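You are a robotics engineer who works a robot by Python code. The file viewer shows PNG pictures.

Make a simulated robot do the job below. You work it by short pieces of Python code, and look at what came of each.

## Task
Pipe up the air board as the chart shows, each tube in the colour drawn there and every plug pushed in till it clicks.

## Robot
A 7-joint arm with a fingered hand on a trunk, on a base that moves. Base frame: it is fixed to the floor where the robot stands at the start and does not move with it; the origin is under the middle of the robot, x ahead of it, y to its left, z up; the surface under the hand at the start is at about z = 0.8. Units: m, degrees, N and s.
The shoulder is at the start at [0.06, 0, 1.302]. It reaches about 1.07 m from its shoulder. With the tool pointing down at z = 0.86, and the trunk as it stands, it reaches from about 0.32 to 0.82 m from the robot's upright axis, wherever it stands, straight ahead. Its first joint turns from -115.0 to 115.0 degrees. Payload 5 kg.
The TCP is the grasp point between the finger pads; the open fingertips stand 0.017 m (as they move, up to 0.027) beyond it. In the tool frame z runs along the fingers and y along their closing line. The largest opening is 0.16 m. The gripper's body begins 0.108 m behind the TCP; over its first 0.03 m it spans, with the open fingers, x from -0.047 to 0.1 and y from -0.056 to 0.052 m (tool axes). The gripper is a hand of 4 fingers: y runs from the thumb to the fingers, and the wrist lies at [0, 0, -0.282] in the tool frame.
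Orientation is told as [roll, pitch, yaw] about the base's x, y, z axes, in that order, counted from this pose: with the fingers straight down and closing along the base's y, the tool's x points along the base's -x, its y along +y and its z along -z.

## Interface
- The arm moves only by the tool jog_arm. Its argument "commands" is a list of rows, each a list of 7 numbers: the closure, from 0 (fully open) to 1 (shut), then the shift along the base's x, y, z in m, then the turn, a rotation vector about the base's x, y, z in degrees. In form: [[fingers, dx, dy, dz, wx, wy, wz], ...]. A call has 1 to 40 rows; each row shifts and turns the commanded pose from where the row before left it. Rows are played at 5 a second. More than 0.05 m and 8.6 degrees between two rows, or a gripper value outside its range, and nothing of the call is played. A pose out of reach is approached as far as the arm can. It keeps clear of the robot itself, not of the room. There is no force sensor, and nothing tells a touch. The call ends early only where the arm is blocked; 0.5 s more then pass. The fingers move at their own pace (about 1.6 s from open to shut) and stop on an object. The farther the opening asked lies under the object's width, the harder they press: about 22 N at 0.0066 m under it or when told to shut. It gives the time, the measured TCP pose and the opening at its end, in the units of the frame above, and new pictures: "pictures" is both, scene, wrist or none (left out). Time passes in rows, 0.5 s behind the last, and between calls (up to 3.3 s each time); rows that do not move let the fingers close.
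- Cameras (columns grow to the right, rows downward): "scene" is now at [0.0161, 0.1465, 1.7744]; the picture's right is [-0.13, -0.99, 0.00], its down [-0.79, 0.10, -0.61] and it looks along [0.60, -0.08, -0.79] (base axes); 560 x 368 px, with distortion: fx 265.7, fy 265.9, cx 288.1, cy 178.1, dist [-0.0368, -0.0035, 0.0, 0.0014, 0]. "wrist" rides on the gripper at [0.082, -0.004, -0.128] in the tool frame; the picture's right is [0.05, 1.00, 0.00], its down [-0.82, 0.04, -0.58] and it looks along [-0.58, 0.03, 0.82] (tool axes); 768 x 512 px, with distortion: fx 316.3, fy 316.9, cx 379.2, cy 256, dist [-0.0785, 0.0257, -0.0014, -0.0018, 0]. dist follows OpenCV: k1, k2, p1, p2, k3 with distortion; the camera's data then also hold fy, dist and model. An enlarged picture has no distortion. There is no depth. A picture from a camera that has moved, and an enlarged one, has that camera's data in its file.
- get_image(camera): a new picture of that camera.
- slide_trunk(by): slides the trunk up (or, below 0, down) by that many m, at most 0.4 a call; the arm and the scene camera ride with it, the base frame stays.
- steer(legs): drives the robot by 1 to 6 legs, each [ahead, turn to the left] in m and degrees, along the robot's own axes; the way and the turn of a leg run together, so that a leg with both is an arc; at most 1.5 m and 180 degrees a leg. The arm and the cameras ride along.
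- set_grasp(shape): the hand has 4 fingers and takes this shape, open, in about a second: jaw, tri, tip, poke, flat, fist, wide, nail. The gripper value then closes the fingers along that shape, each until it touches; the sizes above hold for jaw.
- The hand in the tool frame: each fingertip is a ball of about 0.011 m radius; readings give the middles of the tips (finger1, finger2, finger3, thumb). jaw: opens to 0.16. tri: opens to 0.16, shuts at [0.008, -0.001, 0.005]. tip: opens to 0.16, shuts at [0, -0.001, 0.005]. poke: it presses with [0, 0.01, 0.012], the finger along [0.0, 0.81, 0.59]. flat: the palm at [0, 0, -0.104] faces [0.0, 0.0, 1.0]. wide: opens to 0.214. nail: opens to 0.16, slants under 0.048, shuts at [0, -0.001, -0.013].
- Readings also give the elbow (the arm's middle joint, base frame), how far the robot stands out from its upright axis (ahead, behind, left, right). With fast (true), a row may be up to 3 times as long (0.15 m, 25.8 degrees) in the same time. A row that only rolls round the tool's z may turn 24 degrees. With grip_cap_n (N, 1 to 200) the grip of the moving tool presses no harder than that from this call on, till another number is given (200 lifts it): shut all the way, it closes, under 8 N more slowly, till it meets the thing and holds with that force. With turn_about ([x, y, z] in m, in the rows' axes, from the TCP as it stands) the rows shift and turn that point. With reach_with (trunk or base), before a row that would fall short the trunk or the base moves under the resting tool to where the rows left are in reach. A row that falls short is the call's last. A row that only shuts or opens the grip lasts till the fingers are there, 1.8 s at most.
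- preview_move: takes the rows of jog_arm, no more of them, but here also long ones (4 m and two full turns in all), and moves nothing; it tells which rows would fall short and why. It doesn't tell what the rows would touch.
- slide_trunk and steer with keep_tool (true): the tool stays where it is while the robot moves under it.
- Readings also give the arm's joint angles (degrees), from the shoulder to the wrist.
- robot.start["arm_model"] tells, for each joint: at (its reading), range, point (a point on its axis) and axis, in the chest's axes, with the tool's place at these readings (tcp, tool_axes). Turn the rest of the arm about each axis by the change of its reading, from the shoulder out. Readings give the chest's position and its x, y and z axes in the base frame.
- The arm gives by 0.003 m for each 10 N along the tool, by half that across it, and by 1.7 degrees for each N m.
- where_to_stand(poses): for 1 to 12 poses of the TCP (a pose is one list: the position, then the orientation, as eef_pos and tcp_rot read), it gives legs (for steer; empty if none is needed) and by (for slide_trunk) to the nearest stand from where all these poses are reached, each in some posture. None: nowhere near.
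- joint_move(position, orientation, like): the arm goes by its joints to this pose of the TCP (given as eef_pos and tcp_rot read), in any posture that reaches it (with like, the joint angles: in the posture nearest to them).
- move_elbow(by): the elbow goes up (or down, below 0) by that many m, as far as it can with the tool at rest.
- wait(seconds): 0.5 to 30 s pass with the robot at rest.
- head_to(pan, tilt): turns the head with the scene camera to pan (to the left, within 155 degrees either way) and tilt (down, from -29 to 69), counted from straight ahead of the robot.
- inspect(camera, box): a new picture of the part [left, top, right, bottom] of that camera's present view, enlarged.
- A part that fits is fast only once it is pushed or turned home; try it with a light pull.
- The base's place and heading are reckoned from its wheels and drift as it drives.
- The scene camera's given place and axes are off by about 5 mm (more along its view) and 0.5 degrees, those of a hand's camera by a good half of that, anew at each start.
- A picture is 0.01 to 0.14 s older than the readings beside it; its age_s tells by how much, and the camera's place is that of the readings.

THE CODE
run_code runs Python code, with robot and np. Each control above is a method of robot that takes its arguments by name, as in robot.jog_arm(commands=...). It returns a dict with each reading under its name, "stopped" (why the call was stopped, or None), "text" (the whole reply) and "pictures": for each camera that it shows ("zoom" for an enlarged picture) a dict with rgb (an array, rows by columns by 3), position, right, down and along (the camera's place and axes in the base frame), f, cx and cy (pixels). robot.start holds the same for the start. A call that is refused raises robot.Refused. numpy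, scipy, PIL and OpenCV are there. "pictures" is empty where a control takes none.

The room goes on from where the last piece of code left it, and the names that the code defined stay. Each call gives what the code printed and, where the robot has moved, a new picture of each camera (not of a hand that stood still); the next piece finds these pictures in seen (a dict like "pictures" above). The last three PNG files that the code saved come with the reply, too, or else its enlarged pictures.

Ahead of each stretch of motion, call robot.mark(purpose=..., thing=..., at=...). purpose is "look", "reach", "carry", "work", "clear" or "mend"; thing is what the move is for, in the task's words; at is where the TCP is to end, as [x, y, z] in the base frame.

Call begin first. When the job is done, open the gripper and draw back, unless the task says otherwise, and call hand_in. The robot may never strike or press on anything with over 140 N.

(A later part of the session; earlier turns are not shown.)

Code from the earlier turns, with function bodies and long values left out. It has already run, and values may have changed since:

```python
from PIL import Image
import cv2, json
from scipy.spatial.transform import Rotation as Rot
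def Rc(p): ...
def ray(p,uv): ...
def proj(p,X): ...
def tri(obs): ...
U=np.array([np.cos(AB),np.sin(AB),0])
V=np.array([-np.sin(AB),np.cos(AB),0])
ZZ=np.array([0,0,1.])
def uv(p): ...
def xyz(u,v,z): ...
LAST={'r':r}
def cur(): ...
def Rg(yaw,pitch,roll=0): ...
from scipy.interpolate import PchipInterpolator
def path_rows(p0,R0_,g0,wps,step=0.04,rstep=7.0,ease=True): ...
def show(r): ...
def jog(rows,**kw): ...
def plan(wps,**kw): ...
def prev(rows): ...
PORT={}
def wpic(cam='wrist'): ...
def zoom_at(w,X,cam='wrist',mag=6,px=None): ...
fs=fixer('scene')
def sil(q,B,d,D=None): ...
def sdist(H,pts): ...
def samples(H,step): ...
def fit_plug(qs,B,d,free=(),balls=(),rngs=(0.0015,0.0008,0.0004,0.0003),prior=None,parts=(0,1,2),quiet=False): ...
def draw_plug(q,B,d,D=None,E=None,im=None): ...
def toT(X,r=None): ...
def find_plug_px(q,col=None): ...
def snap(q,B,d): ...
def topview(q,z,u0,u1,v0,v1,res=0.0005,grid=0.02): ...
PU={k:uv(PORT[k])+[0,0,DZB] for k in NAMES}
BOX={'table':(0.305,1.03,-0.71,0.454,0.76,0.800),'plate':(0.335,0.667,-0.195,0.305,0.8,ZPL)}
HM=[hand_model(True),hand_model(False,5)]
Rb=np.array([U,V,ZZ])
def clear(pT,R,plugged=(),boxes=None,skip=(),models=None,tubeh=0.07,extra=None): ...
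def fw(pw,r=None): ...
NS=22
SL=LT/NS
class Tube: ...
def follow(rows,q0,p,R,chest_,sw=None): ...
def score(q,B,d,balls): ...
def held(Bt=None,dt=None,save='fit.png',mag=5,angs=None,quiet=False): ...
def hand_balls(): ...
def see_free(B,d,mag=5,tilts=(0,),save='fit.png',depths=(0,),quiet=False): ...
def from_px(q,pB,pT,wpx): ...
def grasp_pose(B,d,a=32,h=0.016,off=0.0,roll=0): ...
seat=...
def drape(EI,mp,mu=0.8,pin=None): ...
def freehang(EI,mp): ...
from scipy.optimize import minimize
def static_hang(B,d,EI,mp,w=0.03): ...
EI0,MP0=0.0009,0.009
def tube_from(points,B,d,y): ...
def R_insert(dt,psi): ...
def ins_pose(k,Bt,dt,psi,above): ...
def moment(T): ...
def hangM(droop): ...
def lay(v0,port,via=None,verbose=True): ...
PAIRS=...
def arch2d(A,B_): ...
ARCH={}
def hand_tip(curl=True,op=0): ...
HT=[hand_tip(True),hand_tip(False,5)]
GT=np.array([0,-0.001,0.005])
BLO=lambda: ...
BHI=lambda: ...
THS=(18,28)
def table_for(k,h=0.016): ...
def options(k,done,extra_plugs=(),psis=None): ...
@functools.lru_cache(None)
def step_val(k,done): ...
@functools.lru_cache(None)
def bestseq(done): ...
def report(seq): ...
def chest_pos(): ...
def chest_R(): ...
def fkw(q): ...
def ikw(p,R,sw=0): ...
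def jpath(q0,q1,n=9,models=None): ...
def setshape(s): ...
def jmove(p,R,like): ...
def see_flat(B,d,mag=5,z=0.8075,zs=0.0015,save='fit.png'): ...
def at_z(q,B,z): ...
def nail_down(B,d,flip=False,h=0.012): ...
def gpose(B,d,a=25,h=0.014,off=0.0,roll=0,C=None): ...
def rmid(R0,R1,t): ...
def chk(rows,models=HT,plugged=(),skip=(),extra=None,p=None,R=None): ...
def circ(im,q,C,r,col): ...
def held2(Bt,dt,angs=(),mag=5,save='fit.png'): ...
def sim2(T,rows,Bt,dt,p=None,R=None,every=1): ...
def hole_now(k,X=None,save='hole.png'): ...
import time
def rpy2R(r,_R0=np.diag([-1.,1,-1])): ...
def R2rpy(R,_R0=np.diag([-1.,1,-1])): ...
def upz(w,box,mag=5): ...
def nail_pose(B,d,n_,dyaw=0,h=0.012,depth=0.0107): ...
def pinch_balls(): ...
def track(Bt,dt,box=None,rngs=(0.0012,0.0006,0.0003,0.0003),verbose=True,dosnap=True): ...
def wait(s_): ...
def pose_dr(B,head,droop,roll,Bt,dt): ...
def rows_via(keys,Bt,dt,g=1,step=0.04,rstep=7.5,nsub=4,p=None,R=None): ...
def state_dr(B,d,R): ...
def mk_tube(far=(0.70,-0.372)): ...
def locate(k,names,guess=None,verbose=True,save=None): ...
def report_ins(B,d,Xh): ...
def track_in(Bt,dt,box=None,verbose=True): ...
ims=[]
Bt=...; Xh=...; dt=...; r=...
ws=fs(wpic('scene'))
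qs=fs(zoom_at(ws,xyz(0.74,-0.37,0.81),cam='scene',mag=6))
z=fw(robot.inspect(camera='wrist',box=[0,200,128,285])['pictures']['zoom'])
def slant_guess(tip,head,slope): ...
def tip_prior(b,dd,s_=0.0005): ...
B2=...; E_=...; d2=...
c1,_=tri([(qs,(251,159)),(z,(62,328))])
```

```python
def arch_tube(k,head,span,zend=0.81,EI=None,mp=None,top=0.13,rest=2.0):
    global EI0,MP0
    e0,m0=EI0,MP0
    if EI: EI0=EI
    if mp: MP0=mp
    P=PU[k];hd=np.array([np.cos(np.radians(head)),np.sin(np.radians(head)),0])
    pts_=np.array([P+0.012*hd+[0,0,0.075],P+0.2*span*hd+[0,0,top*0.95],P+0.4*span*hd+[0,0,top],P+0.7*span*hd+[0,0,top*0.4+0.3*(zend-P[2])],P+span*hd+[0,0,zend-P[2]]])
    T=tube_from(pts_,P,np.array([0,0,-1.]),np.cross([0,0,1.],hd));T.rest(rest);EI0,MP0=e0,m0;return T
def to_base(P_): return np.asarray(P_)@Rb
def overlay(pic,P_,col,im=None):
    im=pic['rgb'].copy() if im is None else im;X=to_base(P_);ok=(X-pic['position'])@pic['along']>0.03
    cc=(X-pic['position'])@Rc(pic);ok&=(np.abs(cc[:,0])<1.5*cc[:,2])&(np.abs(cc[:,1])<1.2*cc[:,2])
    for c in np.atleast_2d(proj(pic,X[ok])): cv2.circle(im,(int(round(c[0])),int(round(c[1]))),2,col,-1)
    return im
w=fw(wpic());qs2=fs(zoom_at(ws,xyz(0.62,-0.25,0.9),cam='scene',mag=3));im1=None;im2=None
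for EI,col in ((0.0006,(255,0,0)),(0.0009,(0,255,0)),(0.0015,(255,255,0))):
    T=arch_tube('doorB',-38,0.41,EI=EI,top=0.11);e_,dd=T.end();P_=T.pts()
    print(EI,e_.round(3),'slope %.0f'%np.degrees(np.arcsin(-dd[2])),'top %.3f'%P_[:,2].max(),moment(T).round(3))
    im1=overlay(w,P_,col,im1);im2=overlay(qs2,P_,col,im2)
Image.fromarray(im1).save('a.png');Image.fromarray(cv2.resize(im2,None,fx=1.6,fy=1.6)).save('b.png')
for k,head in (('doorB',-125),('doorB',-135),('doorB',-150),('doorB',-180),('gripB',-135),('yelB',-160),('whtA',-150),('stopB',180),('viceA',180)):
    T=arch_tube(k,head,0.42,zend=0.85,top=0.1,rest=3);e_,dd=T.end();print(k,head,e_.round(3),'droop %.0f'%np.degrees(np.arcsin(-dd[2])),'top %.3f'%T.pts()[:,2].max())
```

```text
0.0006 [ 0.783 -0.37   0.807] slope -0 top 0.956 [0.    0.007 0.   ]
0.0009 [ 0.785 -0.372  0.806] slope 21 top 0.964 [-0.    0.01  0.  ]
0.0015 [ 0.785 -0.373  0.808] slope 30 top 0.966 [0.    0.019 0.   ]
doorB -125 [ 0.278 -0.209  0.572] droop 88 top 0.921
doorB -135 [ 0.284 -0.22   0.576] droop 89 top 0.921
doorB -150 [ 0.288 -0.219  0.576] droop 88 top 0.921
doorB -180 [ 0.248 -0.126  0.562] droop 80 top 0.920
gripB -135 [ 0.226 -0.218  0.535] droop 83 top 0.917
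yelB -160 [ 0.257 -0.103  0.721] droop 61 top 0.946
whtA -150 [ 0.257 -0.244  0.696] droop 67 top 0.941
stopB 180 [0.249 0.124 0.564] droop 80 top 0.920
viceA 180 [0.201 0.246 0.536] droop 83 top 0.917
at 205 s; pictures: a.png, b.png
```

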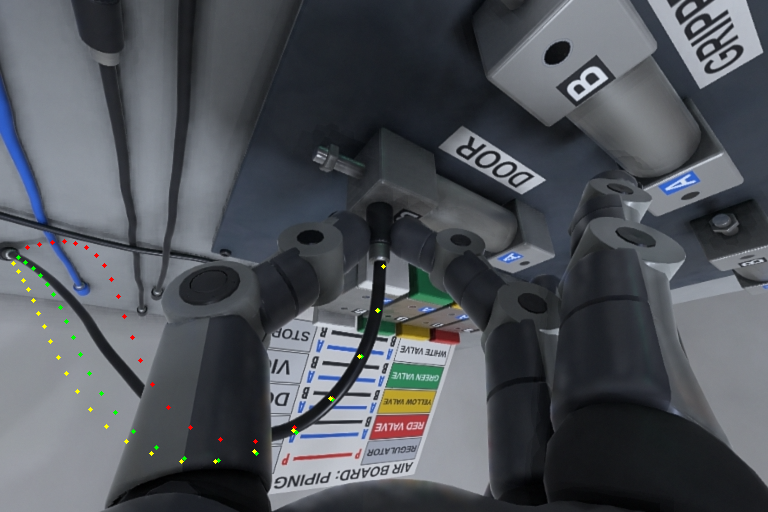

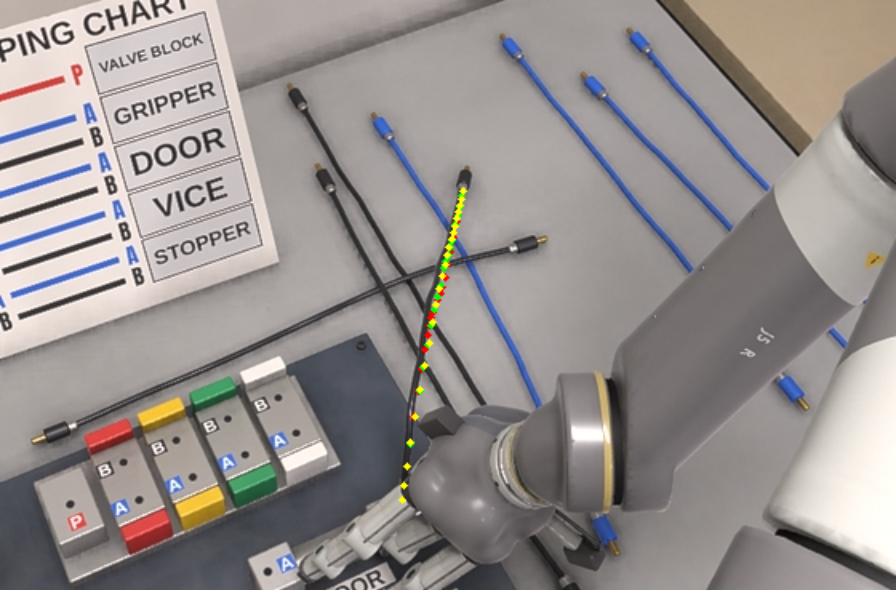

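```python
EI0=0.0008
def elastica(P,head,span,zend,slope):
    """planar arch from an upright plug at P to a plug whose shoulder is at the given span, height and slope"""
    n=NS;Ls=np.full(n,SL);k=np.full(n+1,EI0/SL);k[[0,-1]]*=2;a0=np.pi/2;a1=-np.radians(slope)
    tgt=np.array([span,zend-P[2]])-0.03*np.array([np.cos(a1),np.sin(a1)])-[0,0.03]
    m=np.full(n,0.03*SL);arm=(m*SL/2+(np.cumsum(m[::-1])[::-1]-m)*SL)*9.81
    def E(a):
        da=np.diff(np.r_[a0,a,a1]);g=(k*da)[:-1]-(k*da)[1:]+arm*np.cos(a);return 1e3*(0.5*k@da**2+arm@np.sin(a)),1e3*g
    con=dict(type='eq',fun=lambda a:np.array([Ls@np.cos(a),Ls@np.sin(a)])-tgt,jac=lambda a:np.array([-Ls*np.sin(a),Ls*np.cos(a)]))
    a=minimize(E,np.linspace(a0,a1,n+2)[1:-1],jac=True,constraints=[con],method='SLSQP').x
    Q=np.vstack([[0,0.03],[0,0.03]+np.cumsum(np.c_[Ls*np.cos(a),Ls*np.sin(a)],0),[span,zend-P[2]]]);hd=np.array([np.cos(np.radians(head)),np.sin(np.radians(head)),0])
    return P+np.outer(Q[:,0],hd)+np.outer(Q[:,1],ZZ)
for mu in (0.5,0.8):
  for span,sl in ((0.2,90),(0.25,75),(0.29,60),(0.33,45),(0.37,30)):
    Q=elastica(PU['doorB'],-70,span,0.8+0.014*np.sin(np.radians(sl))+0.002,sl);Q[3:]+=np.outer(np.sin(np.linspace(0,np.pi,len(Q)-3)),[0.01,0,0])
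    T=tube_from(Q[2:],PU['doorB'],np.array([0,0,-1.]),np.array([0.94,0.34,0]));T.m.geom_friction[:,0]=mu;T.rest(3);e_,dd=T.end();P_=T.pts()
    print(mu,span,'-> span %.3f slope %.0f'%(np.linalg.norm((e_-PU['doorB'])[:2]),np.degrees(np.arcsin(-dd[2]))),'top',P_[P_[:,2].argmax()].round(3),'end',e_.round(3))
```

```text
0.5 0.2 -> span 0.211 slope -0 top [ 0.554 -0.112  0.952] end [ 0.554 -0.32   0.807]
0.5 0.25 -> span 0.256 slope 0 top [ 0.557 -0.127  0.95 ] end [ 0.572 -0.36   0.807]
0.5 0.29 -> span 0.292 slope 0 top [ 0.536 -0.135  0.949] end [ 0.586 -0.394  0.807]
0.5 0.33 -> span 0.330 slope 0 top [ 0.534 -0.147  0.948] end [ 0.597 -0.43   0.807]
0.5 0.37 -> span 0.368 slope 2 top [ 0.527 -0.162  0.948] end [ 0.606 -0.468  0.807]
0.8 0.2 -> span 0.211 slope -0 top [ 0.554 -0.111  0.952] end [ 0.554 -0.319  0.807]
0.8 0.25 -> span 0.256 slope 0 top [ 0.556 -0.127  0.95 ] end [ 0.572 -0.36   0.807]
0.8 0.29 -> span 0.292 slope 0 top [ 0.536 -0.135  0.949] end [ 0.586 -0.394  0.807]
0.8 0.33 -> span 0.329 slope 0 top [ 0.534 -0.147  0.948] end [ 0.597 -0.43   0.807]
0.8 0.37 -> span 0.368 slope 2 top [ 0.527 -0.162  0.948] end [ 0.606 -0.468  0.807]
at 205 s; pictures: none, as the robot has not moved
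```

```python
print(THS,GT,list(ARCH.keys()),PAIRS)
report(['grnB','grnA','whtB','whtA','yelB','yelA','redB','redA','P'])
report(['whtB','whtA','grnB','grnA','yelB','yelA','redB','redA','P'])
```

```text
(18, 28) [ 0.    -0.001  0.005] ['P', 'redA', 'redB', 'yelA', 'yelB', 'grnA', 'grnB', 'whtA', 'whtB'] {'P': 'reg', 'redA': 'gripA', 'redB': 'gripB', 'yelA': 'doorA', 'yelB': 'doorB', 'grnA': 'viceA', 'grnB': 'viceB', 'whtA': 'stopA', 'whtB': 'stopB'}
grnB   -180/18(9) -180/28(9) -170/18(7) -170/28(6) 170/18(5) 170/28(5) -160/18(4) -160/28(3) 160/18(2) 160/28(2)
viceB  90/18(13) 80/18(13) 140/18(13) -150/18(13) -160/18(13) -170/18(13) -180/18(13) 70/18(13) 100/18(13) 130/18(13)
grnA   30/18(13) 20/18(13) 30/28(12) 20/28(12) 40/28(10) 40/18(10) 150/18(8) 10/18(7) 50/18(6) 160/18(6)
viceA  30/18(13) 20/18(13) 10/18(13) 0/18(13) -10/18(13) -20/18(13) -30/18(13) -40/18(13) -50/18(13) 40/18(13)
whtB   170/28(4) 160/18(3) 160/28(2) 30/18(0) 170/18(0) 150/18(0) 150/28(0) 20/18(0) -140/28(-1) -140/18(-1)
stopB  -180/28(12) -170/18(9) -180/18(8) 140/18(7) -60/18(7) 170/28(6) 160/28(6) 140/28(6) 150/18(6) -40/18(6)
whtA   30/18(9) 20/28(8) 40/18(8) 50/18(6) 30/28(5) 20/18(5) -140/18(4) 150/28(4) 50/28(4) 150/18(3)
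stopA  0/18(13) -10/18(13) -20/18(13) -30/18(13) -40/18(13) -10/28(13) -20/28(13) -30/28(13) -40/28(13) 140/18(13)
yelB   -150/28(0) -150/18(0) -30/28(0) 30/18(-1) -10/18(-1) -20/18(-1) 0/18(-1) -140/28(-2) -140/18(-2) -40/18(-2)
doorB  170/18(13) 160/18(13) 150/18(13) 140/18(13) -150/18(13) -160/18(13) -170/18(13) -180/18(13) 130/18(13) -140/18(13)
yelA   40/18(5) 140/18(2) 50/28(2) 70/28(0) 60/18(0) 50/18(0) 70/18(0) 40/28(0) -50/18(0) -130/18(0)
doorA  30/18(13) 40/18(13) 50/18(13) 30/28(13) 130/18(13) 40/28(12) 50/28(12) 140/18(11) 20/28(11) -40/28(11)
redB   -20/28(0) -10/18(0) -150/28(0) -150/18(0) -30/18(0) -30/28(0) -10/28(0) 30/18(-1) 0/18(-1) -20/18(-1)
gripB  90/18(13) 80/18(13) 170/18(13) 160/18(13) 150/18(13) 140/18(13) -150/18(13) -160/18(13) -170/18(13) -180/18(13)
redA   -40/18(11) -50/18(5) -60/28(4) -30/18(4) -60/18(2) -30/28(1) -70/28(1) -50/28(0) 70/28(0) -70/18(0)
gripA  30/18(13) -40/18(13) 40/18(13) 80/18(13) 90/18(13) 70/18(13) 100/18(13) 60/18(13) 110/18(13) 50/18(13)
P      -50/18(13) -60/18(13) -70/18(13) -80/18(13) -90/18(13) -100/18(13) -110/18(13) -120/18(13) -60/28(12) -70/28(12)
reg    100/18(13) 100/28(12) 120/28(12) -90/18(11) 120/18(10) -80/18(9) 110/18(8) -90/28(8) -100/18(8) 130/28(7)
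whtB   -180/18(9) -180/28(9) -170/18(8) -170/28(8) 170/18(6) 170/28(6) -160/28(5) -160/18(5) 160/18(3) 160/28(2)
stopB  140/18(13) -180/18(13) 130/18(13) 110/18(13) 120/18(13) 140/28(13) 20/18(13) 10/18(13) -40/18(12) 120/28(12)
whtA   20/18(13) 20/28(12) 30/18(9) 150/18(8) -150/18(8) 40/18(8) 10/18(7) 50/18(6) -160/28(6) 160/18(6)
stopA  30/18(13) 20/18(13) 10/18(13) 0/18(13) -10/18(13) -20/18(13) -30/18(13) 40/18(13) 50/18(13) -40/18(13)
grnB   -160/18(4) -160/28(3) -170/28(2) -150/28(1) -150/18(1) -170/18(0) 150/18(-1) 30/18(-1) -140/28(-1) -140/18(-1)
viceB  90/18(13) 80/18(13) 140/18(13) -160/18(13) -170/18(13) -180/18(13) 70/18(13) 100/18(13) 130/18(13) 60/18(13)
grnA   40/18(5) -140/18(3) 140/18(3) 50/28(2) -160/18(2) 50/18(1) -140/28(1) 70/28(0) 60/28(0) -170/18(0)
viceA  30/18(13) 20/18(13) 10/18(13) 0/18(13) -10/18(13) -20/18(13) -30/18(13) -40/18(13) -50/18(13) 40/18(13)
yelB   -150/28(0) -150/18(0) -30/28(0) 30/18(-1) -10/18(-1) -20/18(-1) 0/18(-1) -140/28(-2) -140/18(-2) -40/18(-2)
doorB  170/18(13) 160/18(13) 150/18(13) 140/18(13) -150/18(13) -160/18(13) -170/18(13) -180/18(13) 130/18(13) -140/18(13)
yelA   40/18(5) 140/18(2) 50/28(2) 70/28(0) 60/18(0) 50/18(0) 70/18(0) 40/28(0) -50/18(0) -130/18(0)
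doorA  30/18(13) 40/18(13) 50/18(13) 30/28(13) 130/18(13) 40/28(12) 50/28(12) 140/18(11) 20/28(11) -40/28(11)
redB   -20/28(0) -10/18(0) -150/28(0) -150/18(0) -30/18(0) -30/28(0) -10/28(0) 30/18(-1) 0/18(-1) -20/18(-1)
gripB  90/18(13) 80/18(13) 170/18(13) 160/18(13) 150/18(13) 140/18(13) -150/18(13) -160/18(13) -170/18(13) -180/18(13)
redA   -40/18(11) -50/18(5) -60/28(4) -30/18(4) -60/18(2) -30/28(1) -70/28(1) -50/28(0) 70/28(0) -70/18(0)
gripA  30/18(13) -40/18(13) 40/18(13) 80/18(13) 90/18(13) 70/18(13) 100/18(13) 60/18(13) 110/18(13) 50/18(13)
P      -50/18(13) -60/18(13) -70/18(13) -80/18(13) -90/18(13) -100/18(13) -110/18(13) -120/18(13) -60/28(12) -70/28(12)
reg    100/18(13) 100/28(12) 120/28(12) -90/18(11) 120/18(10) -80/18(9) 110/18(8) -90/28(8) -100/18(8) 130/28(7)
at 205 s; pictures: none, as the robot has not moved
```

```python
T=arch_tube('doorB',-38,0.41,top=0.11);TP=T.pts();P=PU['doorB']
print(np.c_[np.hypot(*(TP[:,:2]-P[:2]).T),TP[:,2]].round(3).T)
TPd=PchipInterpolator(np.arange(len(TP)),TP)(np.linspace(0,len(TP)-1,80))
def polar(k,rho,head,z): return xyz(PU[k][0]+rho*np.cos(np.radians(head)),PU[k][1]+rho*np.sin(np.radians(head)),z)
p,R=cur();pc=p+[0,0,0.0046]
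Rr=Rg(-20,0);pr=polar('doorB',0.25,-38,0.858)
wps=[(pc+0.012*R[:,0]-0.02*R[:,2],R,0.78),(xyz(0.44,-0.175,0.94),Rg(38,-22),0.7),(xyz(0.55,-0.27,0.985),Rg(5,-8),0.6),(pr+[0,0,0.075],Rr,0.6),(pr,Rr,0.7)]
rows=[[0.8,0,0,0,0,0,0]]+path_rows(pc,R,0.8,wps,step=0.04,rstep=7);t=prev(rows);chk(rows,extra=TPd,plugged=['doorB'],p=pc,R=R)
print(follow(rows,LAST['r']['joint angles'],*cur(),chest_pos())[::4].round(0))
```

```text
[[0.    0.002 0.01  0.023 0.039 0.058 0.078 0.099 0.12  0.14  0.159 0.177 0.194 0.211 0.227 0.244 0.261 0.278 0.296 0.315 0.333 0.353 0.372]
 [0.881 0.902 0.921 0.938 0.951 0.959 0.963 0.963 0.96  0.953 0.944 0.933 0.922 0.91  0.897 0.885 0.872 0.861 0.85  0.84  0.831 0.823 0.816]]
15 rows: every row is in reach
fingertips at the last pose, as now bent (base frame): [[0.726, 0.045, 0.855], [0.726, -0.046, 0.852], [0.781, 0.019, 0.854], [0.715, -0.075, 0.854]]
-5 7 22 37 41 26 19 3 10 27 32 33 17 -7 3 ('thumb', 'tube')
[[  42.   67.   21.  132.  -17.  -26. -142.    1.]
 [  38.   46.   20.  139.   -3.  -16. -135.    1.]
 [   9.   44.   -2.  116.   11.   16. -123.    1.]
 [  -5.   64.  -15.   83.   13.   42. -102.    1.]]
at 205 s; pictures: scene, wrist
```

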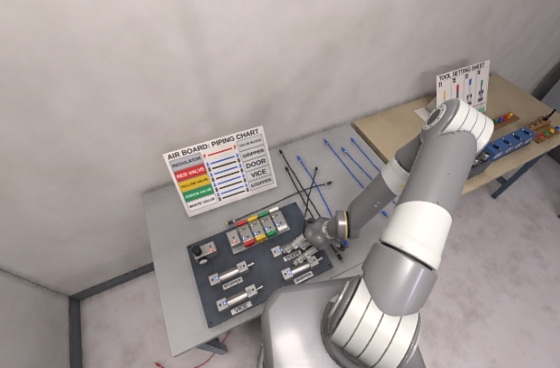

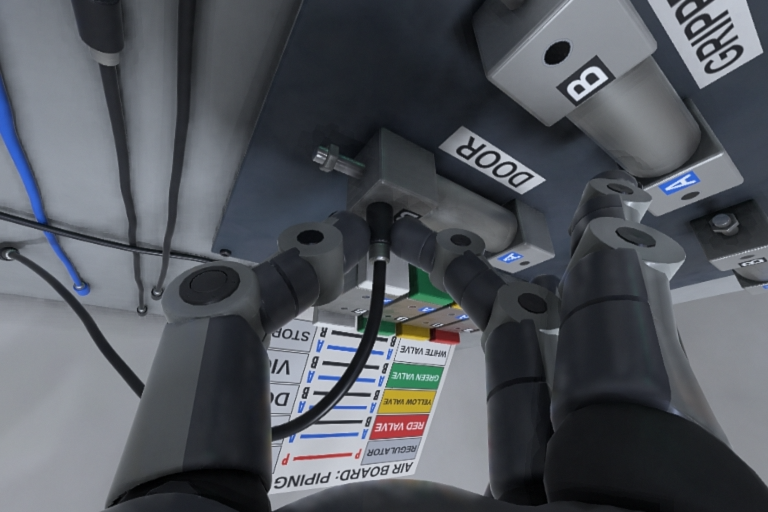

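```python
robot.mark(purpose='reach',thing='black tube from DOOR B, near its free end',at=list(map(float,pr)))
r=jog(rows,grip_cap_n=22)
w=fw(wpic());Image.fromarray(overlay(w,TP,(0,255,0))).save('a.png')
```

```text
t 209.4 stop None uvz [ 0.6685 -0.2793  0.857 ] rot [0.1, -0.3, -19.8] open 0.0475 q [-2.3, 70.9, -11.6, 79.0, 11.5, 37.0, -99.4] chest [0.0492, -0.0004, 1.3624]
at 209 s; pictures: scene, wrist, a.png
```

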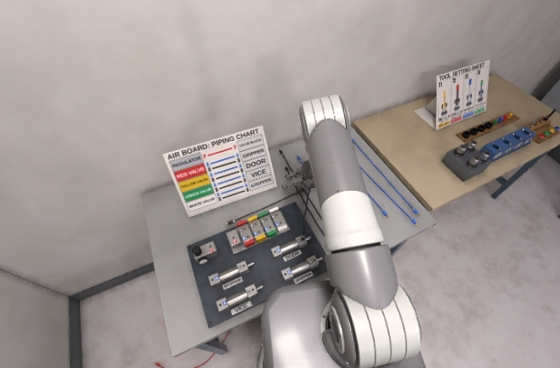

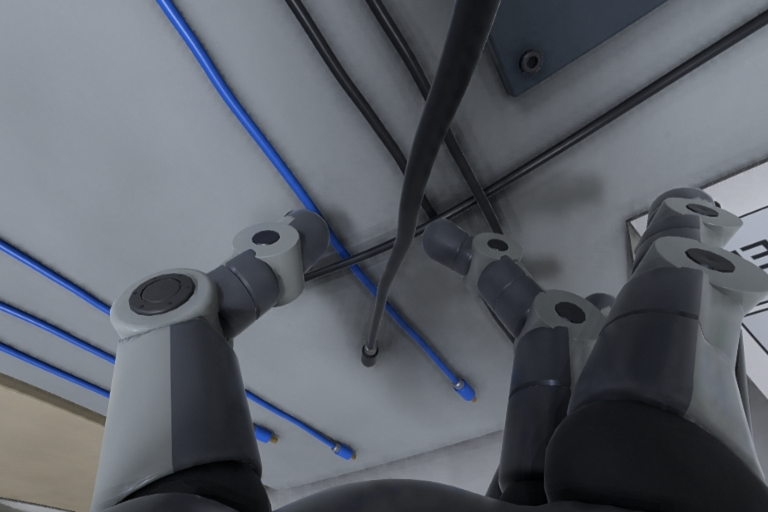

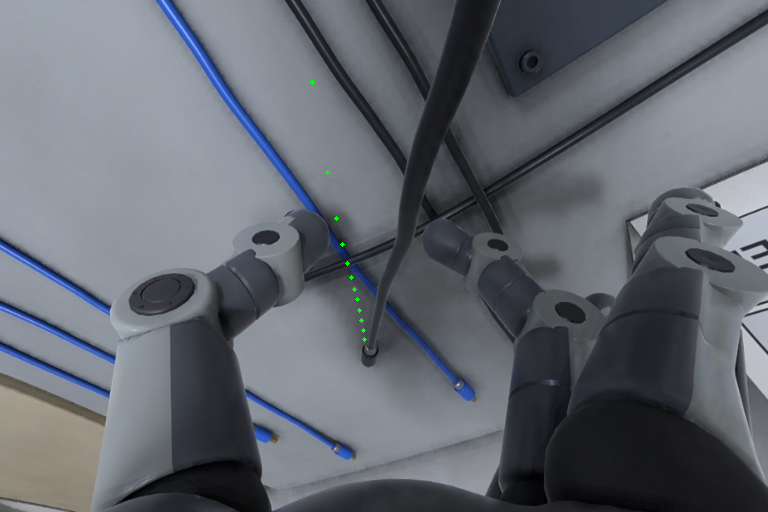

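```python
robot.mark(purpose='carry',thing='free end of the black DOOR B tube, to hang over the front edge',at=list(map(float,polar('doorB',0.235,-172,0.87))))
p,R=cur()
wps=[(polar('doorB',0.25,-40,0.89),Rg(-21,0),1),(polar('doorB',0.25,-55,0.945),Rg(-33,0),1),(polar('doorB',0.25,-75,0.955),Rg(-50,0),1),(polar('doorB',0.258,-95,0.955),Rg(-72,0),1)]
rows=[[1,0,0,0,0,0,0]]+path_rows(p,R,1,wps,step=0.035,rstep=7);t=prev(rows)
if 'every row' in t: r=jog(rows,grip_cap_n=10)
```

```text
12 rows: every row is in reach
fingertips at the last pose, as now bent (base frame): [[0.651, -0.16, 0.97], [0.573, -0.217, 0.951], [0.667, -0.218, 0.968], [0.508, -0.238, 0.952]]
t 213.7 stop None uvz [ 0.4452 -0.3842  0.9565] rot [0.1, 0.2, -72.0] open 0.0005 q [11.3, 50.0, -19.3, 111.5, 30.2, 28.8, -84.2] chest [0.0499, -0.0002, 1.3617]
at 214 s; pictures: scene, wrist
```

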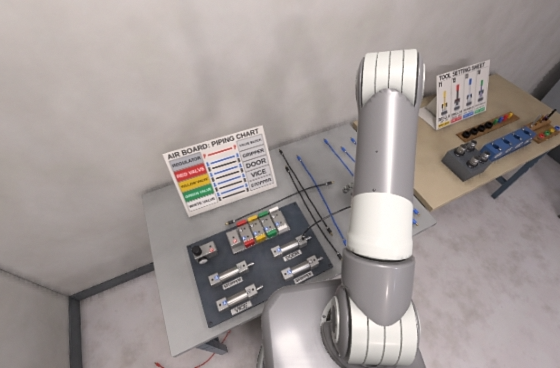

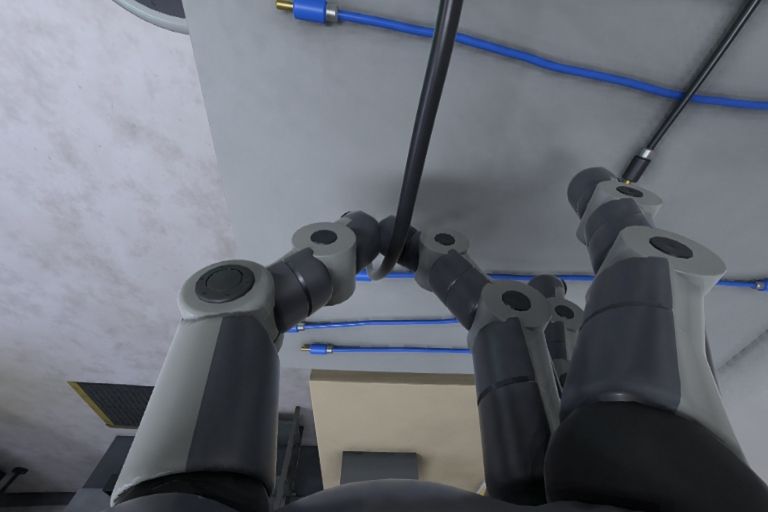

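```python
r=robot.steer(legs=[[-0.127,0]]);LAST['r']=r;show(r);print({k:v for k,v in r.items() if 'base' in k})
p,R=cur()
wps=[(polar('doorB',0.245,-148,0.945),Rg(-105,0),1),(polar('doorB',0.235,-168,0.915),Rg(-128,0),1),(polar('doorB',0.225,-175,0.84),Rg(-140,0),1)]
rows=path_rows(p,R,1,wps,step=0.035,rstep=7.5);t=prev(rows);chk(rows)
print(follow(rows,LAST['r']['joint angles'],*cur(),chest_pos())[::4].round(0))
if 'every row' in t and not r['stopped']: r=jog(rows,grip_cap_n=10)
```

```text
t 217.4 stop None uvz [ 0.3258 -0.3439  0.9554] rot [0.0, 0.1, -71.8] open 0.0005 q [11.2, 50.0, -19.4, 111.5, 30.1, 28.9, -84.2] chest [-0.0776, -0.0001, 1.36]
{}
11 rows: every row is in reach
fingertips at the last pose, as now bent (base frame): [[0.362, -0.115, 0.835], [0.283, -0.068, 0.833], [0.316, -0.154, 0.835], [0.272, -0.055, 0.836]]
139 137 135 133 130 124 115 102 80 45 25 ('f1', 'table')
[[ 11.  49. -20. 114.  32.  28. -82.   1.]
 [ 11.  45. -15. 129.  55.  14. -68.   1.]
 [ 40.  55.  23. 137.  69. -25. -39.   1.]]
t 220.8 stop None uvz [ 0.2451 -0.1458  0.84  ] rot [-0.1, -0.1, -140.0] open 0.0005 q [41.0, 66.8, 24.2, 132.8, 62.0, -32.5, -22.8] chest [-0.076, 0.0016, 1.3607]
at 221 s; pictures: scene, wrist
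```

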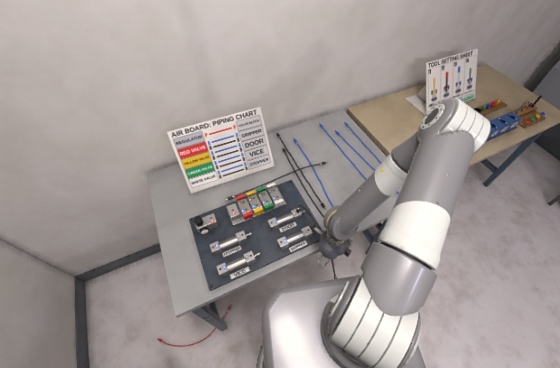

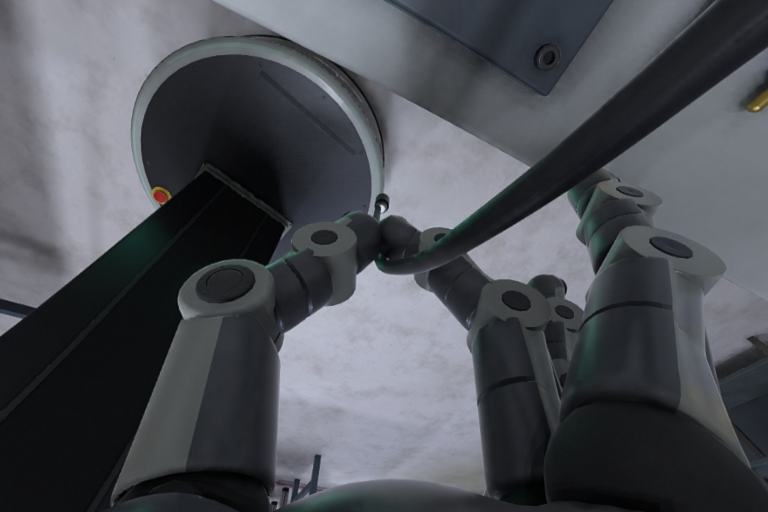

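```python
robot.mark(purpose='clear',thing='black DOOR B tube',at=list(map(float,cur()[0])))
r=setshape('nail');wait(1.0)
ws=fs(wpic('scene'))
qs=fs(zoom_at(ws,xyz(0.45,-0.12,0.83),cam='scene',mag=3.2));im=qs['rgb'].copy()
for k in PORT:
    c=proj(qs,PORT[k]);cv2.drawMarker(im,(int(round(c[0])),int(round(c[1]))),(255,0,0),cv2.MARKER_CROSS,5,1)
Image.fromarray(cv2.resize(im,None,fx=2,fy=2,interpolation=cv2.INTER_CUBIC)).save('b.png')
```

```text
at 224 s; pictures: scene, wrist, b.png
```

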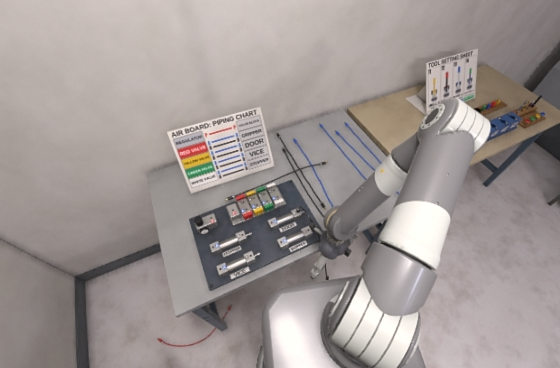

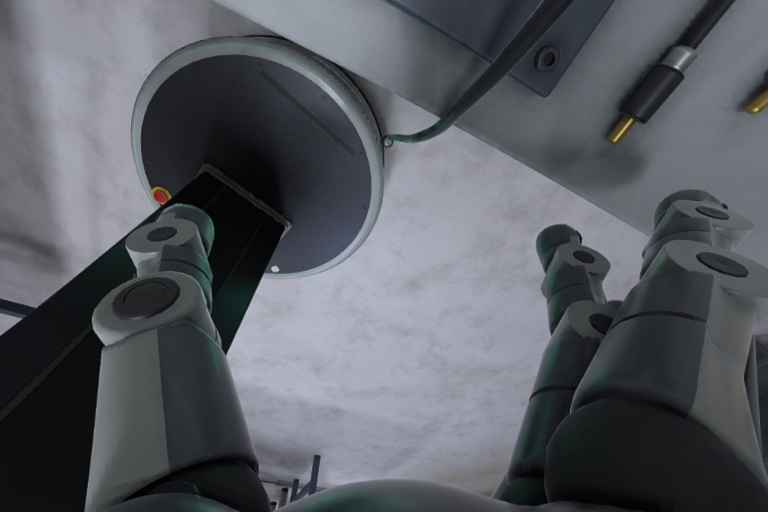

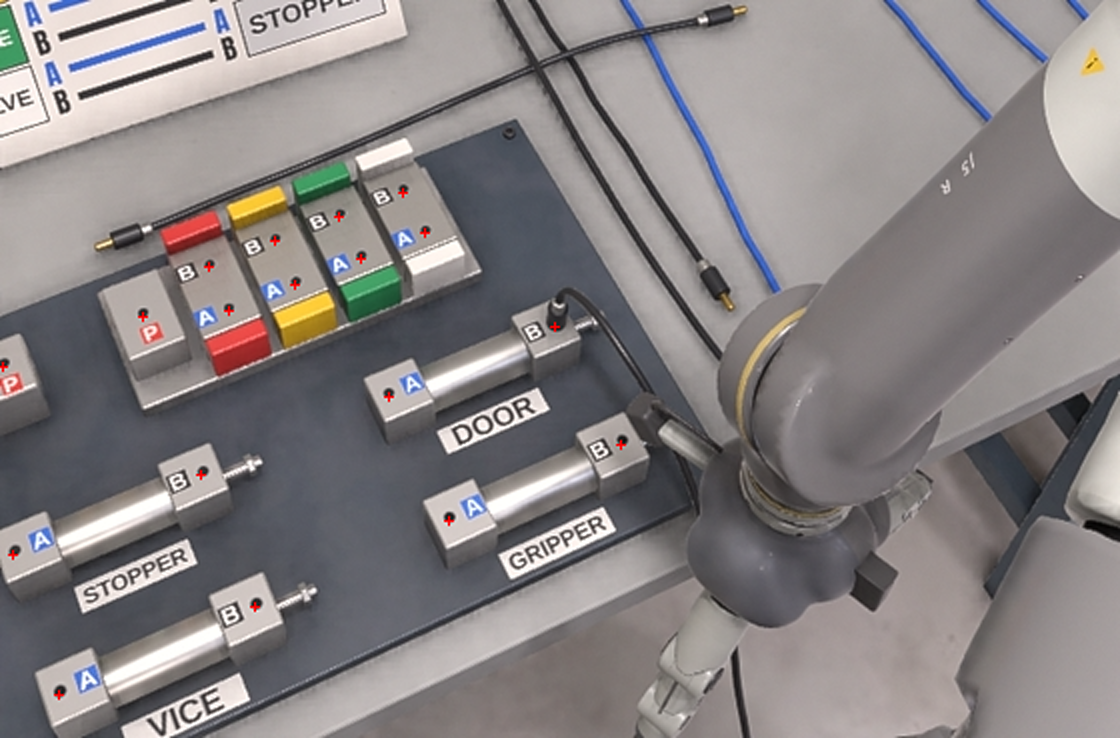

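```python
B,d,yaw,q=see_flat(xyz(0.343,-0.229,0.8073),-U)
B=at_z(q,B,0.8073);print(uv(B))
pn,Rn=nail_down(B,d,flip=True);print(uv(pn),clear(uv(pn),Rn,skip=[(f_,'table') for f_ in('thumb','f2','f1','f3')],models=HM))
for ov in (0.074,0.085,0.095,0.105):
    T=Tube(np.array([0.303-ov,-0.4,0.8045]),np.array([-1,0,0.]),np.array([0,1.,0]),EI0,MP0,mu=0.8)
    T.m.body_mass[3]=0.009;T.m.body_inertia[3]=[1e-6,1e-6,1e-6];T.m.body_ipos[3]=[0.011,0,0];T.rest(0.3);T.d.eq_active[0]=0;T.m.opt.viscosity=0.2;T.rest(2.5)
    Bm=T.d.xpos[3].copy();dm=-T.d.xmat[3].reshape(3,3)[:,0]
    out=[]
    for a in (17,20):
        cs=[(clear(uv(gpose(Bm@Rb,dm@Rb,a,h=0.0175,roll=ro)[0]),gpose(Bm@Rb,dm@Rb,a,h=0.0175,roll=ro)[1],models=HT)[0],ro) for ro in (0,5,10,15,20)];out.append((a,np.round(max(cs),4)))
    print(ov,Bm.round(3),'droop %.0f'%np.degrees(np.arcsin(-dm[2])),out)
```

```text
score 180 B [ 0.3425 -0.2365  0.8078] d [-0.9997 -0.0249  0.0022] yaw 19.4
[ 0.3426 -0.2369  0.8073]
[ 0.3576 -0.2377  0.7972] (np.float64(-0.0028649501677134), 'thumb', 'plate')
0.074 [ 0.237 -0.4    0.763] droop 34 [(17, array([-0.0028, 10.    ])), (20, array([ 0.0004, 10.    ]))]
0.085 [ 0.231 -0.4    0.75 ] droop 41 [(17, array([ 0.001, 15.   ])), (20, array([ 0.0043, 15.    ]))]
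0.095 [ 0.228 -0.4    0.737] droop 46 [(17, array([ 0.0063, 15.    ])), (20, array([ 0.0095, 15.    ]))]
0.105 [ 0.225 -0.4    0.724] droop 52 [(17, array([ 0.0138, 20.    ])), (20, array([ 0.0169, 15.    ]))]
at 226 s; pictures: fit.png
```

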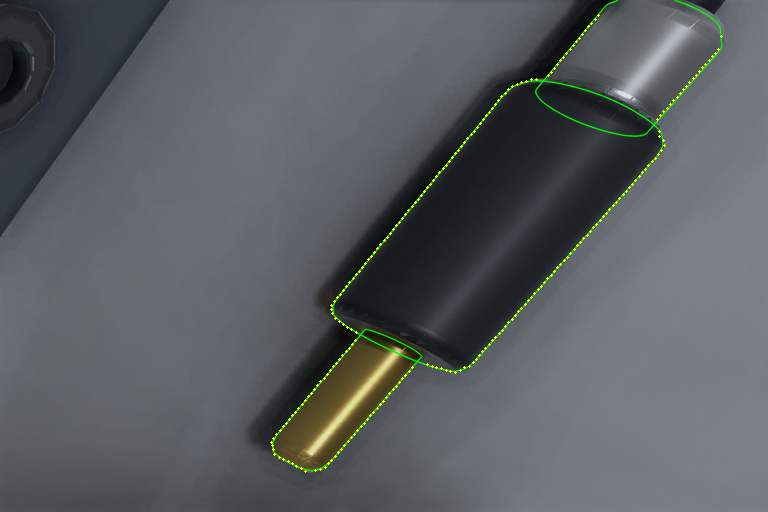

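```python
w=fw(wpic());z=fw(robot.inspect(camera='wrist',box=[480,0,672,128])['pictures']['zoom']);Image.fromarray(topview(z,0.812,0.32,0.39,-0.25,-0.16,res=0.00015,grid=0.01)).save('a.png')
print(BOX['plate']);S_=HM[0]['thumb'];print(S_[np.argsort(-(S_[:,2]+S_[:,3]))[:14]].round(4))
```

```text
(0.335, 0.667, -0.191, 0.309, 0.8, 0.812)
[[ 0.     -0.019  -0.014   0.0118]
 [ 0.     -0.0245 -0.0165  0.0118]
 [ 0.     -0.03   -0.019   0.0118]
 [ 0.     -0.0355 -0.0215  0.0118]
 [ 0.01   -0.041  -0.0152  0.0035]
 [-0.01   -0.041  -0.0152  0.0035]
 [ 0.     -0.041  -0.024   0.0118]
 [ 0.     -0.041  -0.024   0.0118]
 [-0.01   -0.0472 -0.0178  0.0035]
 [ 0.01   -0.0472 -0.0178  0.0035]
 [ 0.01   -0.0348 -0.0178  0.0035]
 [-0.01   -0.0348 -0.0178  0.0035]
 [ 0.     -0.0468 -0.032   0.0122]
 [ 0.01   -0.0498 -0.024   0.0035]]
at 226 s; pictures: a.png
```

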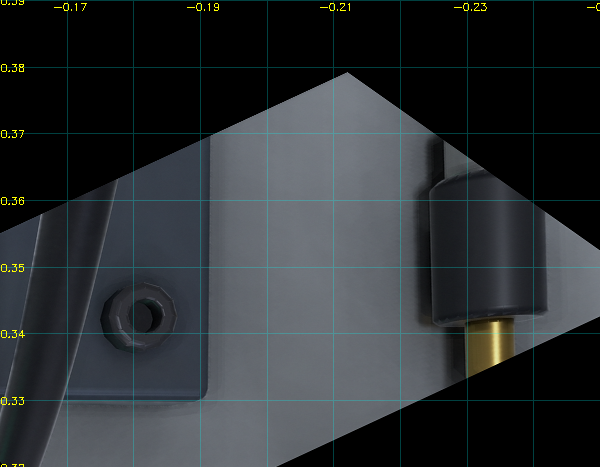

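```python
pn=pn-0.003*V
robot.mark(purpose='reach',thing='second black tube, near plug',at=list(map(float,pn)))
p,R=cur()
rows=plan([(xyz(0.28,-0.225,0.855),rmid(R,Rn,0.6),0.75),(pn+[0,0,0.022],Rn,0.865)],step=0.022);t=prev(rows);chk(rows,models=HM)
if 'every row' in t:
    r=jog(rows,grip_cap_n=12)
    B,d,yaw,q=see_flat(B,d);B=at_z(q,B,0.8073);print(uv(B));seat(toT(B),cur()[1].T@d)
```

```text
9 rows: every row is in reach
fingertips at the last pose, as now bent (base frame): [[0.484, -0.225, 0.834], [0.444, -0.203, 0.812], [0.428, -0.246, 0.834], [0.384, -0.031, 0.815]]
31 37 40 41 40 35 25 13 5 ('f1', 'table')
t 228.2 stop None uvz [ 0.358  -0.24    0.8182] rot [-0.1, 0.1, -160.9] open 0.0373 q [32.5, 67.9, 18.1, 109.0, 108.8, -19.8, -54.0] chest [-0.0762, 0.0015, 1.3606]
score 78 B [ 0.3407 -0.2372  0.8077] d [-0.9996 -0.0253  0.0136] yaw 19.4
[ 0.3404 -0.2372  0.8073]
a -90.9 skew 0.3 h 14.1 offset [-0.4 -2.  25.4]
at 228 s; pictures: scene, wrist, fit.png
```

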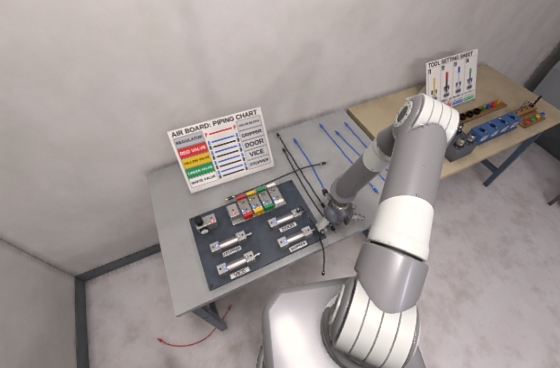

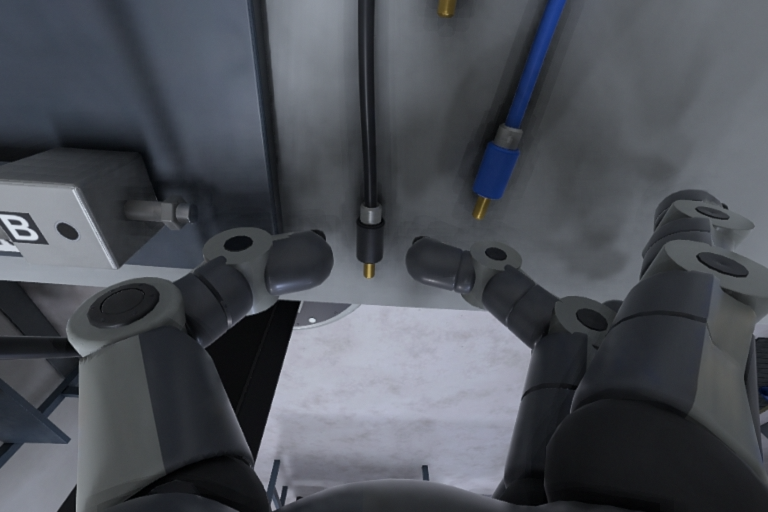

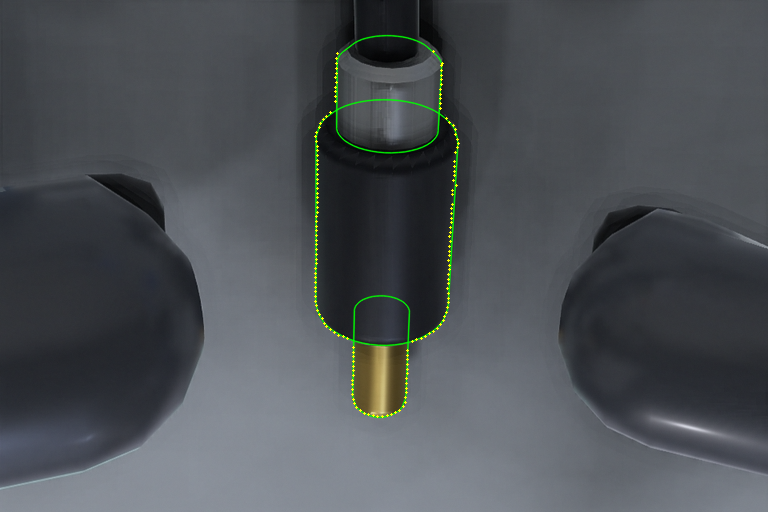

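```python
def nail_pick(pn,Rn,g=0.865,lift=0.024):
    p,R=cur();pn=np.array(pn);pn[2]=0.7962
    rows=plan([(pn+[0,0,0.008],Rn,g),(pn,Rn,g)],step=0.009);rows=[[g]+r_[1:] for r_ in rows]+[[g,0,0,0,0,0,0],[1,0,0,0,0,0,0],[1,0,0,0,0,0,0]]
    r=jog(rows,grip_cap_n=5)
    if r['opening']>0.0135: r=jog([[1,0,0,0,0,0,0]]*2,grip_cap_n=5)
    print(np.array(r['fingertips'])[[1,3]].tolist())
    if not 0.007<r['opening']<0.0135: print('not gripped');return False
    r=jog([[1,0,0,0.008,0,0,0]]*int(round(lift/0.008)),grip_cap_n=5)
    return r['opening']>0.006
pn,Rn=nail_down(B,d,flip=True);pn=pn-0.003*V
ok=nail_pick(pn,Rn)
p,R=cur();Bt=np.array([-0.015,0,-0.010]);dt=np.array([-1.,0,0])
Bt,dt,B,d,q=held(Bt,dt,angs=());seat(Bt,dt);print(ok,uv(B))
```

```text
t 230.8 stop None uvz [ 0.3556 -0.244   0.7981] rot [0.9, 0.1, -160.4] open 0.0089 q [30.4, 69.8, 15.5, 107.4, 105.1, -17.7, -51.2] chest [-0.0763, 0.0012, 1.3608]
[[-0.0004, 0.0134, -0.0126], [-0.0003, -0.0183, -0.0153]]
t 231.9 stop None uvz [ 0.3545 -0.242   0.8216] rot [0.1, 0.0, -160.2] open 0.0082 q [32.8, 67.3, 17.9, 109.7, 108.0, -19.6, -54.1] chest [-0.0758, 0.0013, 1.3607]
score 59 tool B [-13.5   0.3  -8.7] d [-0.9978  0.055  -0.0371] a -92.1 world d [-0.9956 -0.0862  0.0372]
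a -92.1 skew 3.2 h 10.4 offset [-0.2  0.9  6. ]
True [ 0.3409 -0.2427  0.8303]
at 233 s; pictures: scene, wrist, fit.png
```

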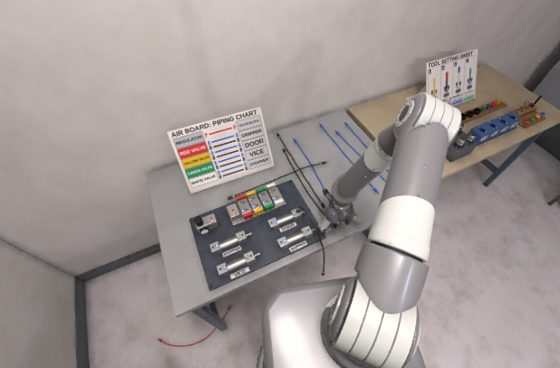

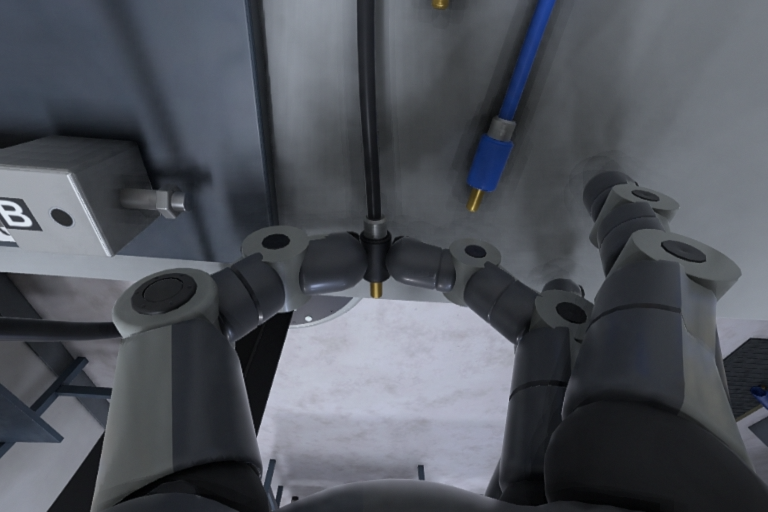

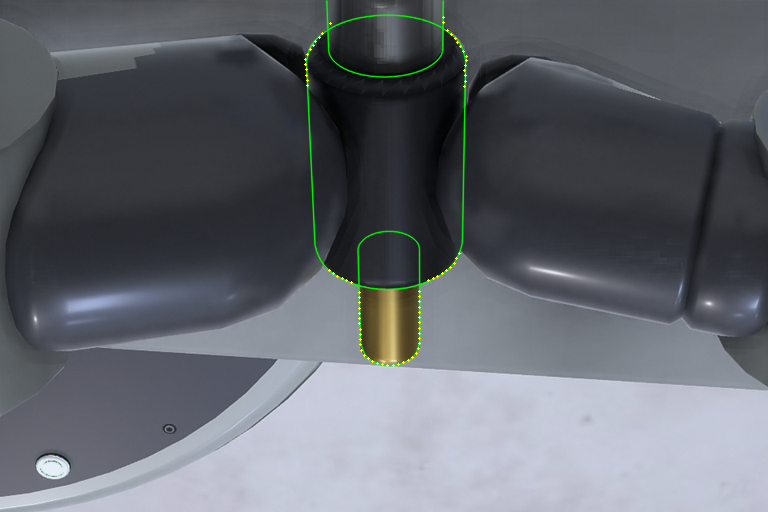

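```python
pe=xyz(0.217,-0.352,0.794)
robot.mark(purpose='carry',thing='second black tube plug to the front edge for an end-on grip',at=list(map(float,pe)))
rows=plan([(xyz(0.335,-0.29,0.85),Rg(-157,0),1),(xyz(0.285,-0.345,0.838),Rg(-158,0),1),(xyz(0.232,-0.352,0.812),Rg(-160,0),1),(pe,Rg(-160,0),1)],step=0.03);t=prev(rows);chk(rows,models=HM)
if 'every row' in t:
    r=jog(rows,grip_cap_n=5)
    if r['opening']>0.005:
        r=setshape('tip');wait(1.0)
        dd=xyz(-np.cos(np.radians(45)),0,-np.sin(np.radians(45)))
        B,d,q=see_free(xyz(0.22,-0.352,0.74),dd,mag=4,tilts=(-15,0,15))
```

```text
9 rows: every row is in reach
fingertips at the last pose, as now bent (base frame): [[0.378, -0.351, 0.793], [0.321, -0.28, 0.806], [0.322, -0.373, 0.792], [0.31, -0.251, 0.808]]
18 33 36 33 27 20 19 35 43 ('f1', 'table')
t 234.7 stop None uvz [ 0.2204 -0.3502  0.7939] rot [0.0, 0.1, -160.0] open 0.0082 q [50.7, 69.7, 12.1, 109.7, 98.2, -13.0, -68.2] chest [-0.0757, 0.0007, 1.3608]
score 3 B [ 0.2096 -0.3713  0.7474] d [-0.9051 -0.0099 -0.4251] yaw 18.6 droop 25.2
at 237 s; pictures: scene, wrist, fit.png
```

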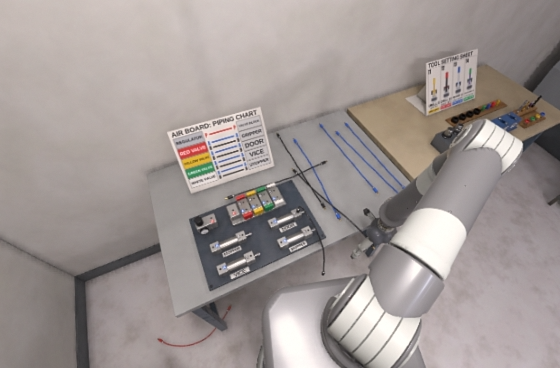

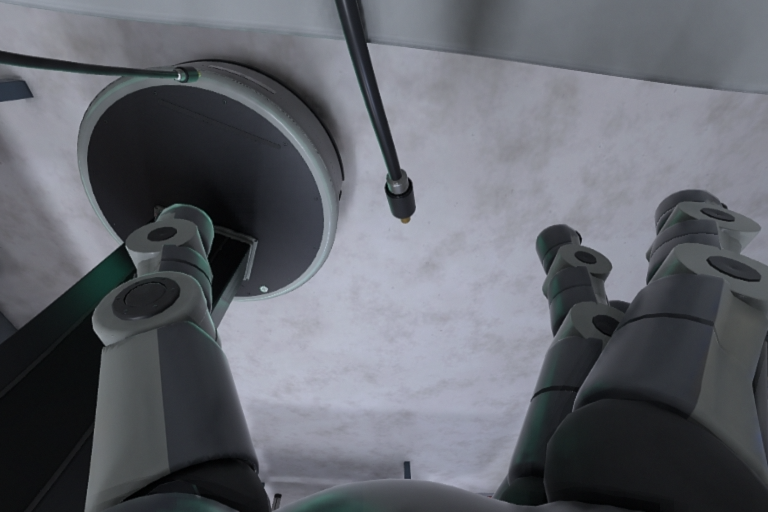

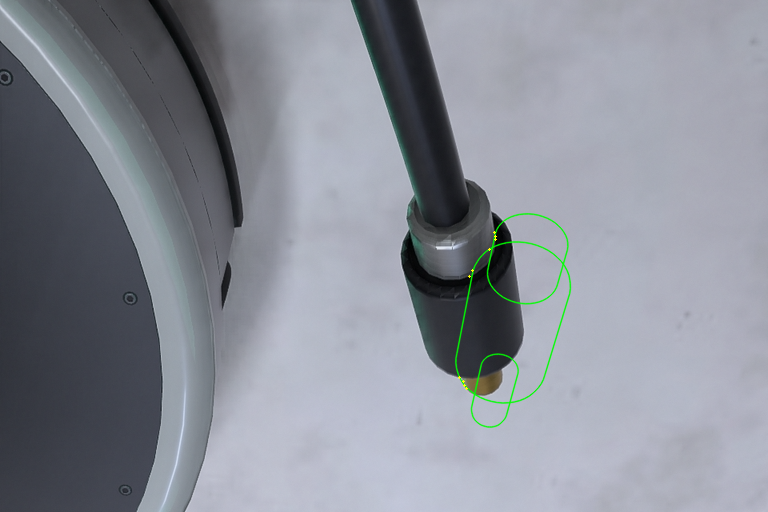

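```python
def find_free(q,B,d,cone=45,dstep=11,depths=(-0.02,0,0.02),balls=(),top=5,prior=None):
    L=cv2.GaussianBlur(cv2.cvtColor(q['rgb'].astype(np.float32)/255,cv2.COLOR_RGB2Lab),(0,0),1.5)
    gx=cv2.Sobel(L,-1,1,0,scale=1/8);gy=cv2.Sobel(L,-1,0,1,scale=1/8);H_,W_=L.shape[:2]
    los=B-q['position'];dist=np.linalg.norm(los);sc=q['f']/(los@q['along'])
    bl=[b for b in find_plug_px(q) if b[1]>0.04*(0.006*0.012*sc*sc)]
    c0=proj(q,B+0.007*d);bl=sorted(bl,key=lambda b:np.linalg.norm(b[0]-c0))[:2]
    if not bl: print('no pin seen');return None
    e1=np.cross(d,[0.3,0.2,1]);e1/=np.linalg.norm(e1);e2=np.cross(d,e1);cands=[]
    G=np.sqrt((gx**2+gy**2).sum(2));Ed=(G>1.0)&(G>=cv2.dilate(G,np.ones((3,3)))*0.8);DT=cv2.distanceTransform((~Ed).astype(np.uint8),cv2.DIST_L2,3)
    for b in bl:
      for a1 in np.arange(-cone,cone+1,dstep):
        for a2 in np.arange(-cone,cone+1,dstep):
            if np.hypot(a1,a2)>cone+3: continue
            dd=Rot.from_rotvec(np.radians(a1)*e1+np.radians(a2)*e2).apply(d)
            o,rr=ray(q,b[0]);rr=rr/np.linalg.norm(rr);cs=dd@rr
            hid=np.clip(0.007*cs/np.sqrt(max(1-cs*cs,1e-3)),0,0.0129) if cs>0 else 0
            for dz in depths:
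                bb=o+rr*(dist+dz)-dd*(0.0129+hid)/2
                Hs=sil(q,bb,dd);P_=np.vstack([samples(Hs[j],sc*0.0015)[0] for j in range(3)])
                keep=np.min([sdist(h_,P_) for h_ in Hs],0)>-1.5;P_=P_[keep]
                ok=(P_[:,0]>0)&(P_[:,1]>0)&(P_[:,0]<W_-1)&(P_[:,1]<H_-1)
                if ok.sum()<12: continue
                cands.append((np.minimum(DT[P_[ok,1].astype(int),P_[ok,0].astype(int)]/sc,0.0025).mean(),bb,dd))
    cands.sort(key=lambda c:c[0]);best=None
    for c_,bb,dd in cands[:top]:
        try:
            bb,dd,D_,E_=fit_plug([q],bb,dd,balls=balls,rngs=(0.002,0.001,0.0005,0.0003),quiet=True,prior=prior);s=score(q,bb,dd,balls)
        except Exception as ex: continue
        if best is None or s>best[0]: best=(s,bb,dd,E_)
    return best
def look_free(B,d,mag=4,save='fit.png',again=True,**k):
    w=fw(wpic());q=fw(zoom_at(w,B-0.007*d,mag=mag));best=find_free(q,B,d,balls=pinch_balls(),**k)
    if best is None: Image.fromarray(q['rgb']).save(save);return None
    s,B,d,E_=best;Image.fromarray(draw_plug(q,B,d,None,E_[0])).save(save)
    print('score %.0f'%s,'B',uv(B),'yaw %.1f droop %.1f'%(np.degrees(np.arctan2(-d[1],-d[0])),np.degrees(np.arcsin(-d[2]))));return B,d,q,s
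t0=time.time();B,d,q,s=look_free(xyz(0.22,-0.352,0.74),dd);print(time.time()-t0)
```

```text
score 102 B [ 0.2221 -0.3648  0.7621] yaw 34.7 droop 31.2
9.67931318283081
at 237 s; pictures: fit.png
```

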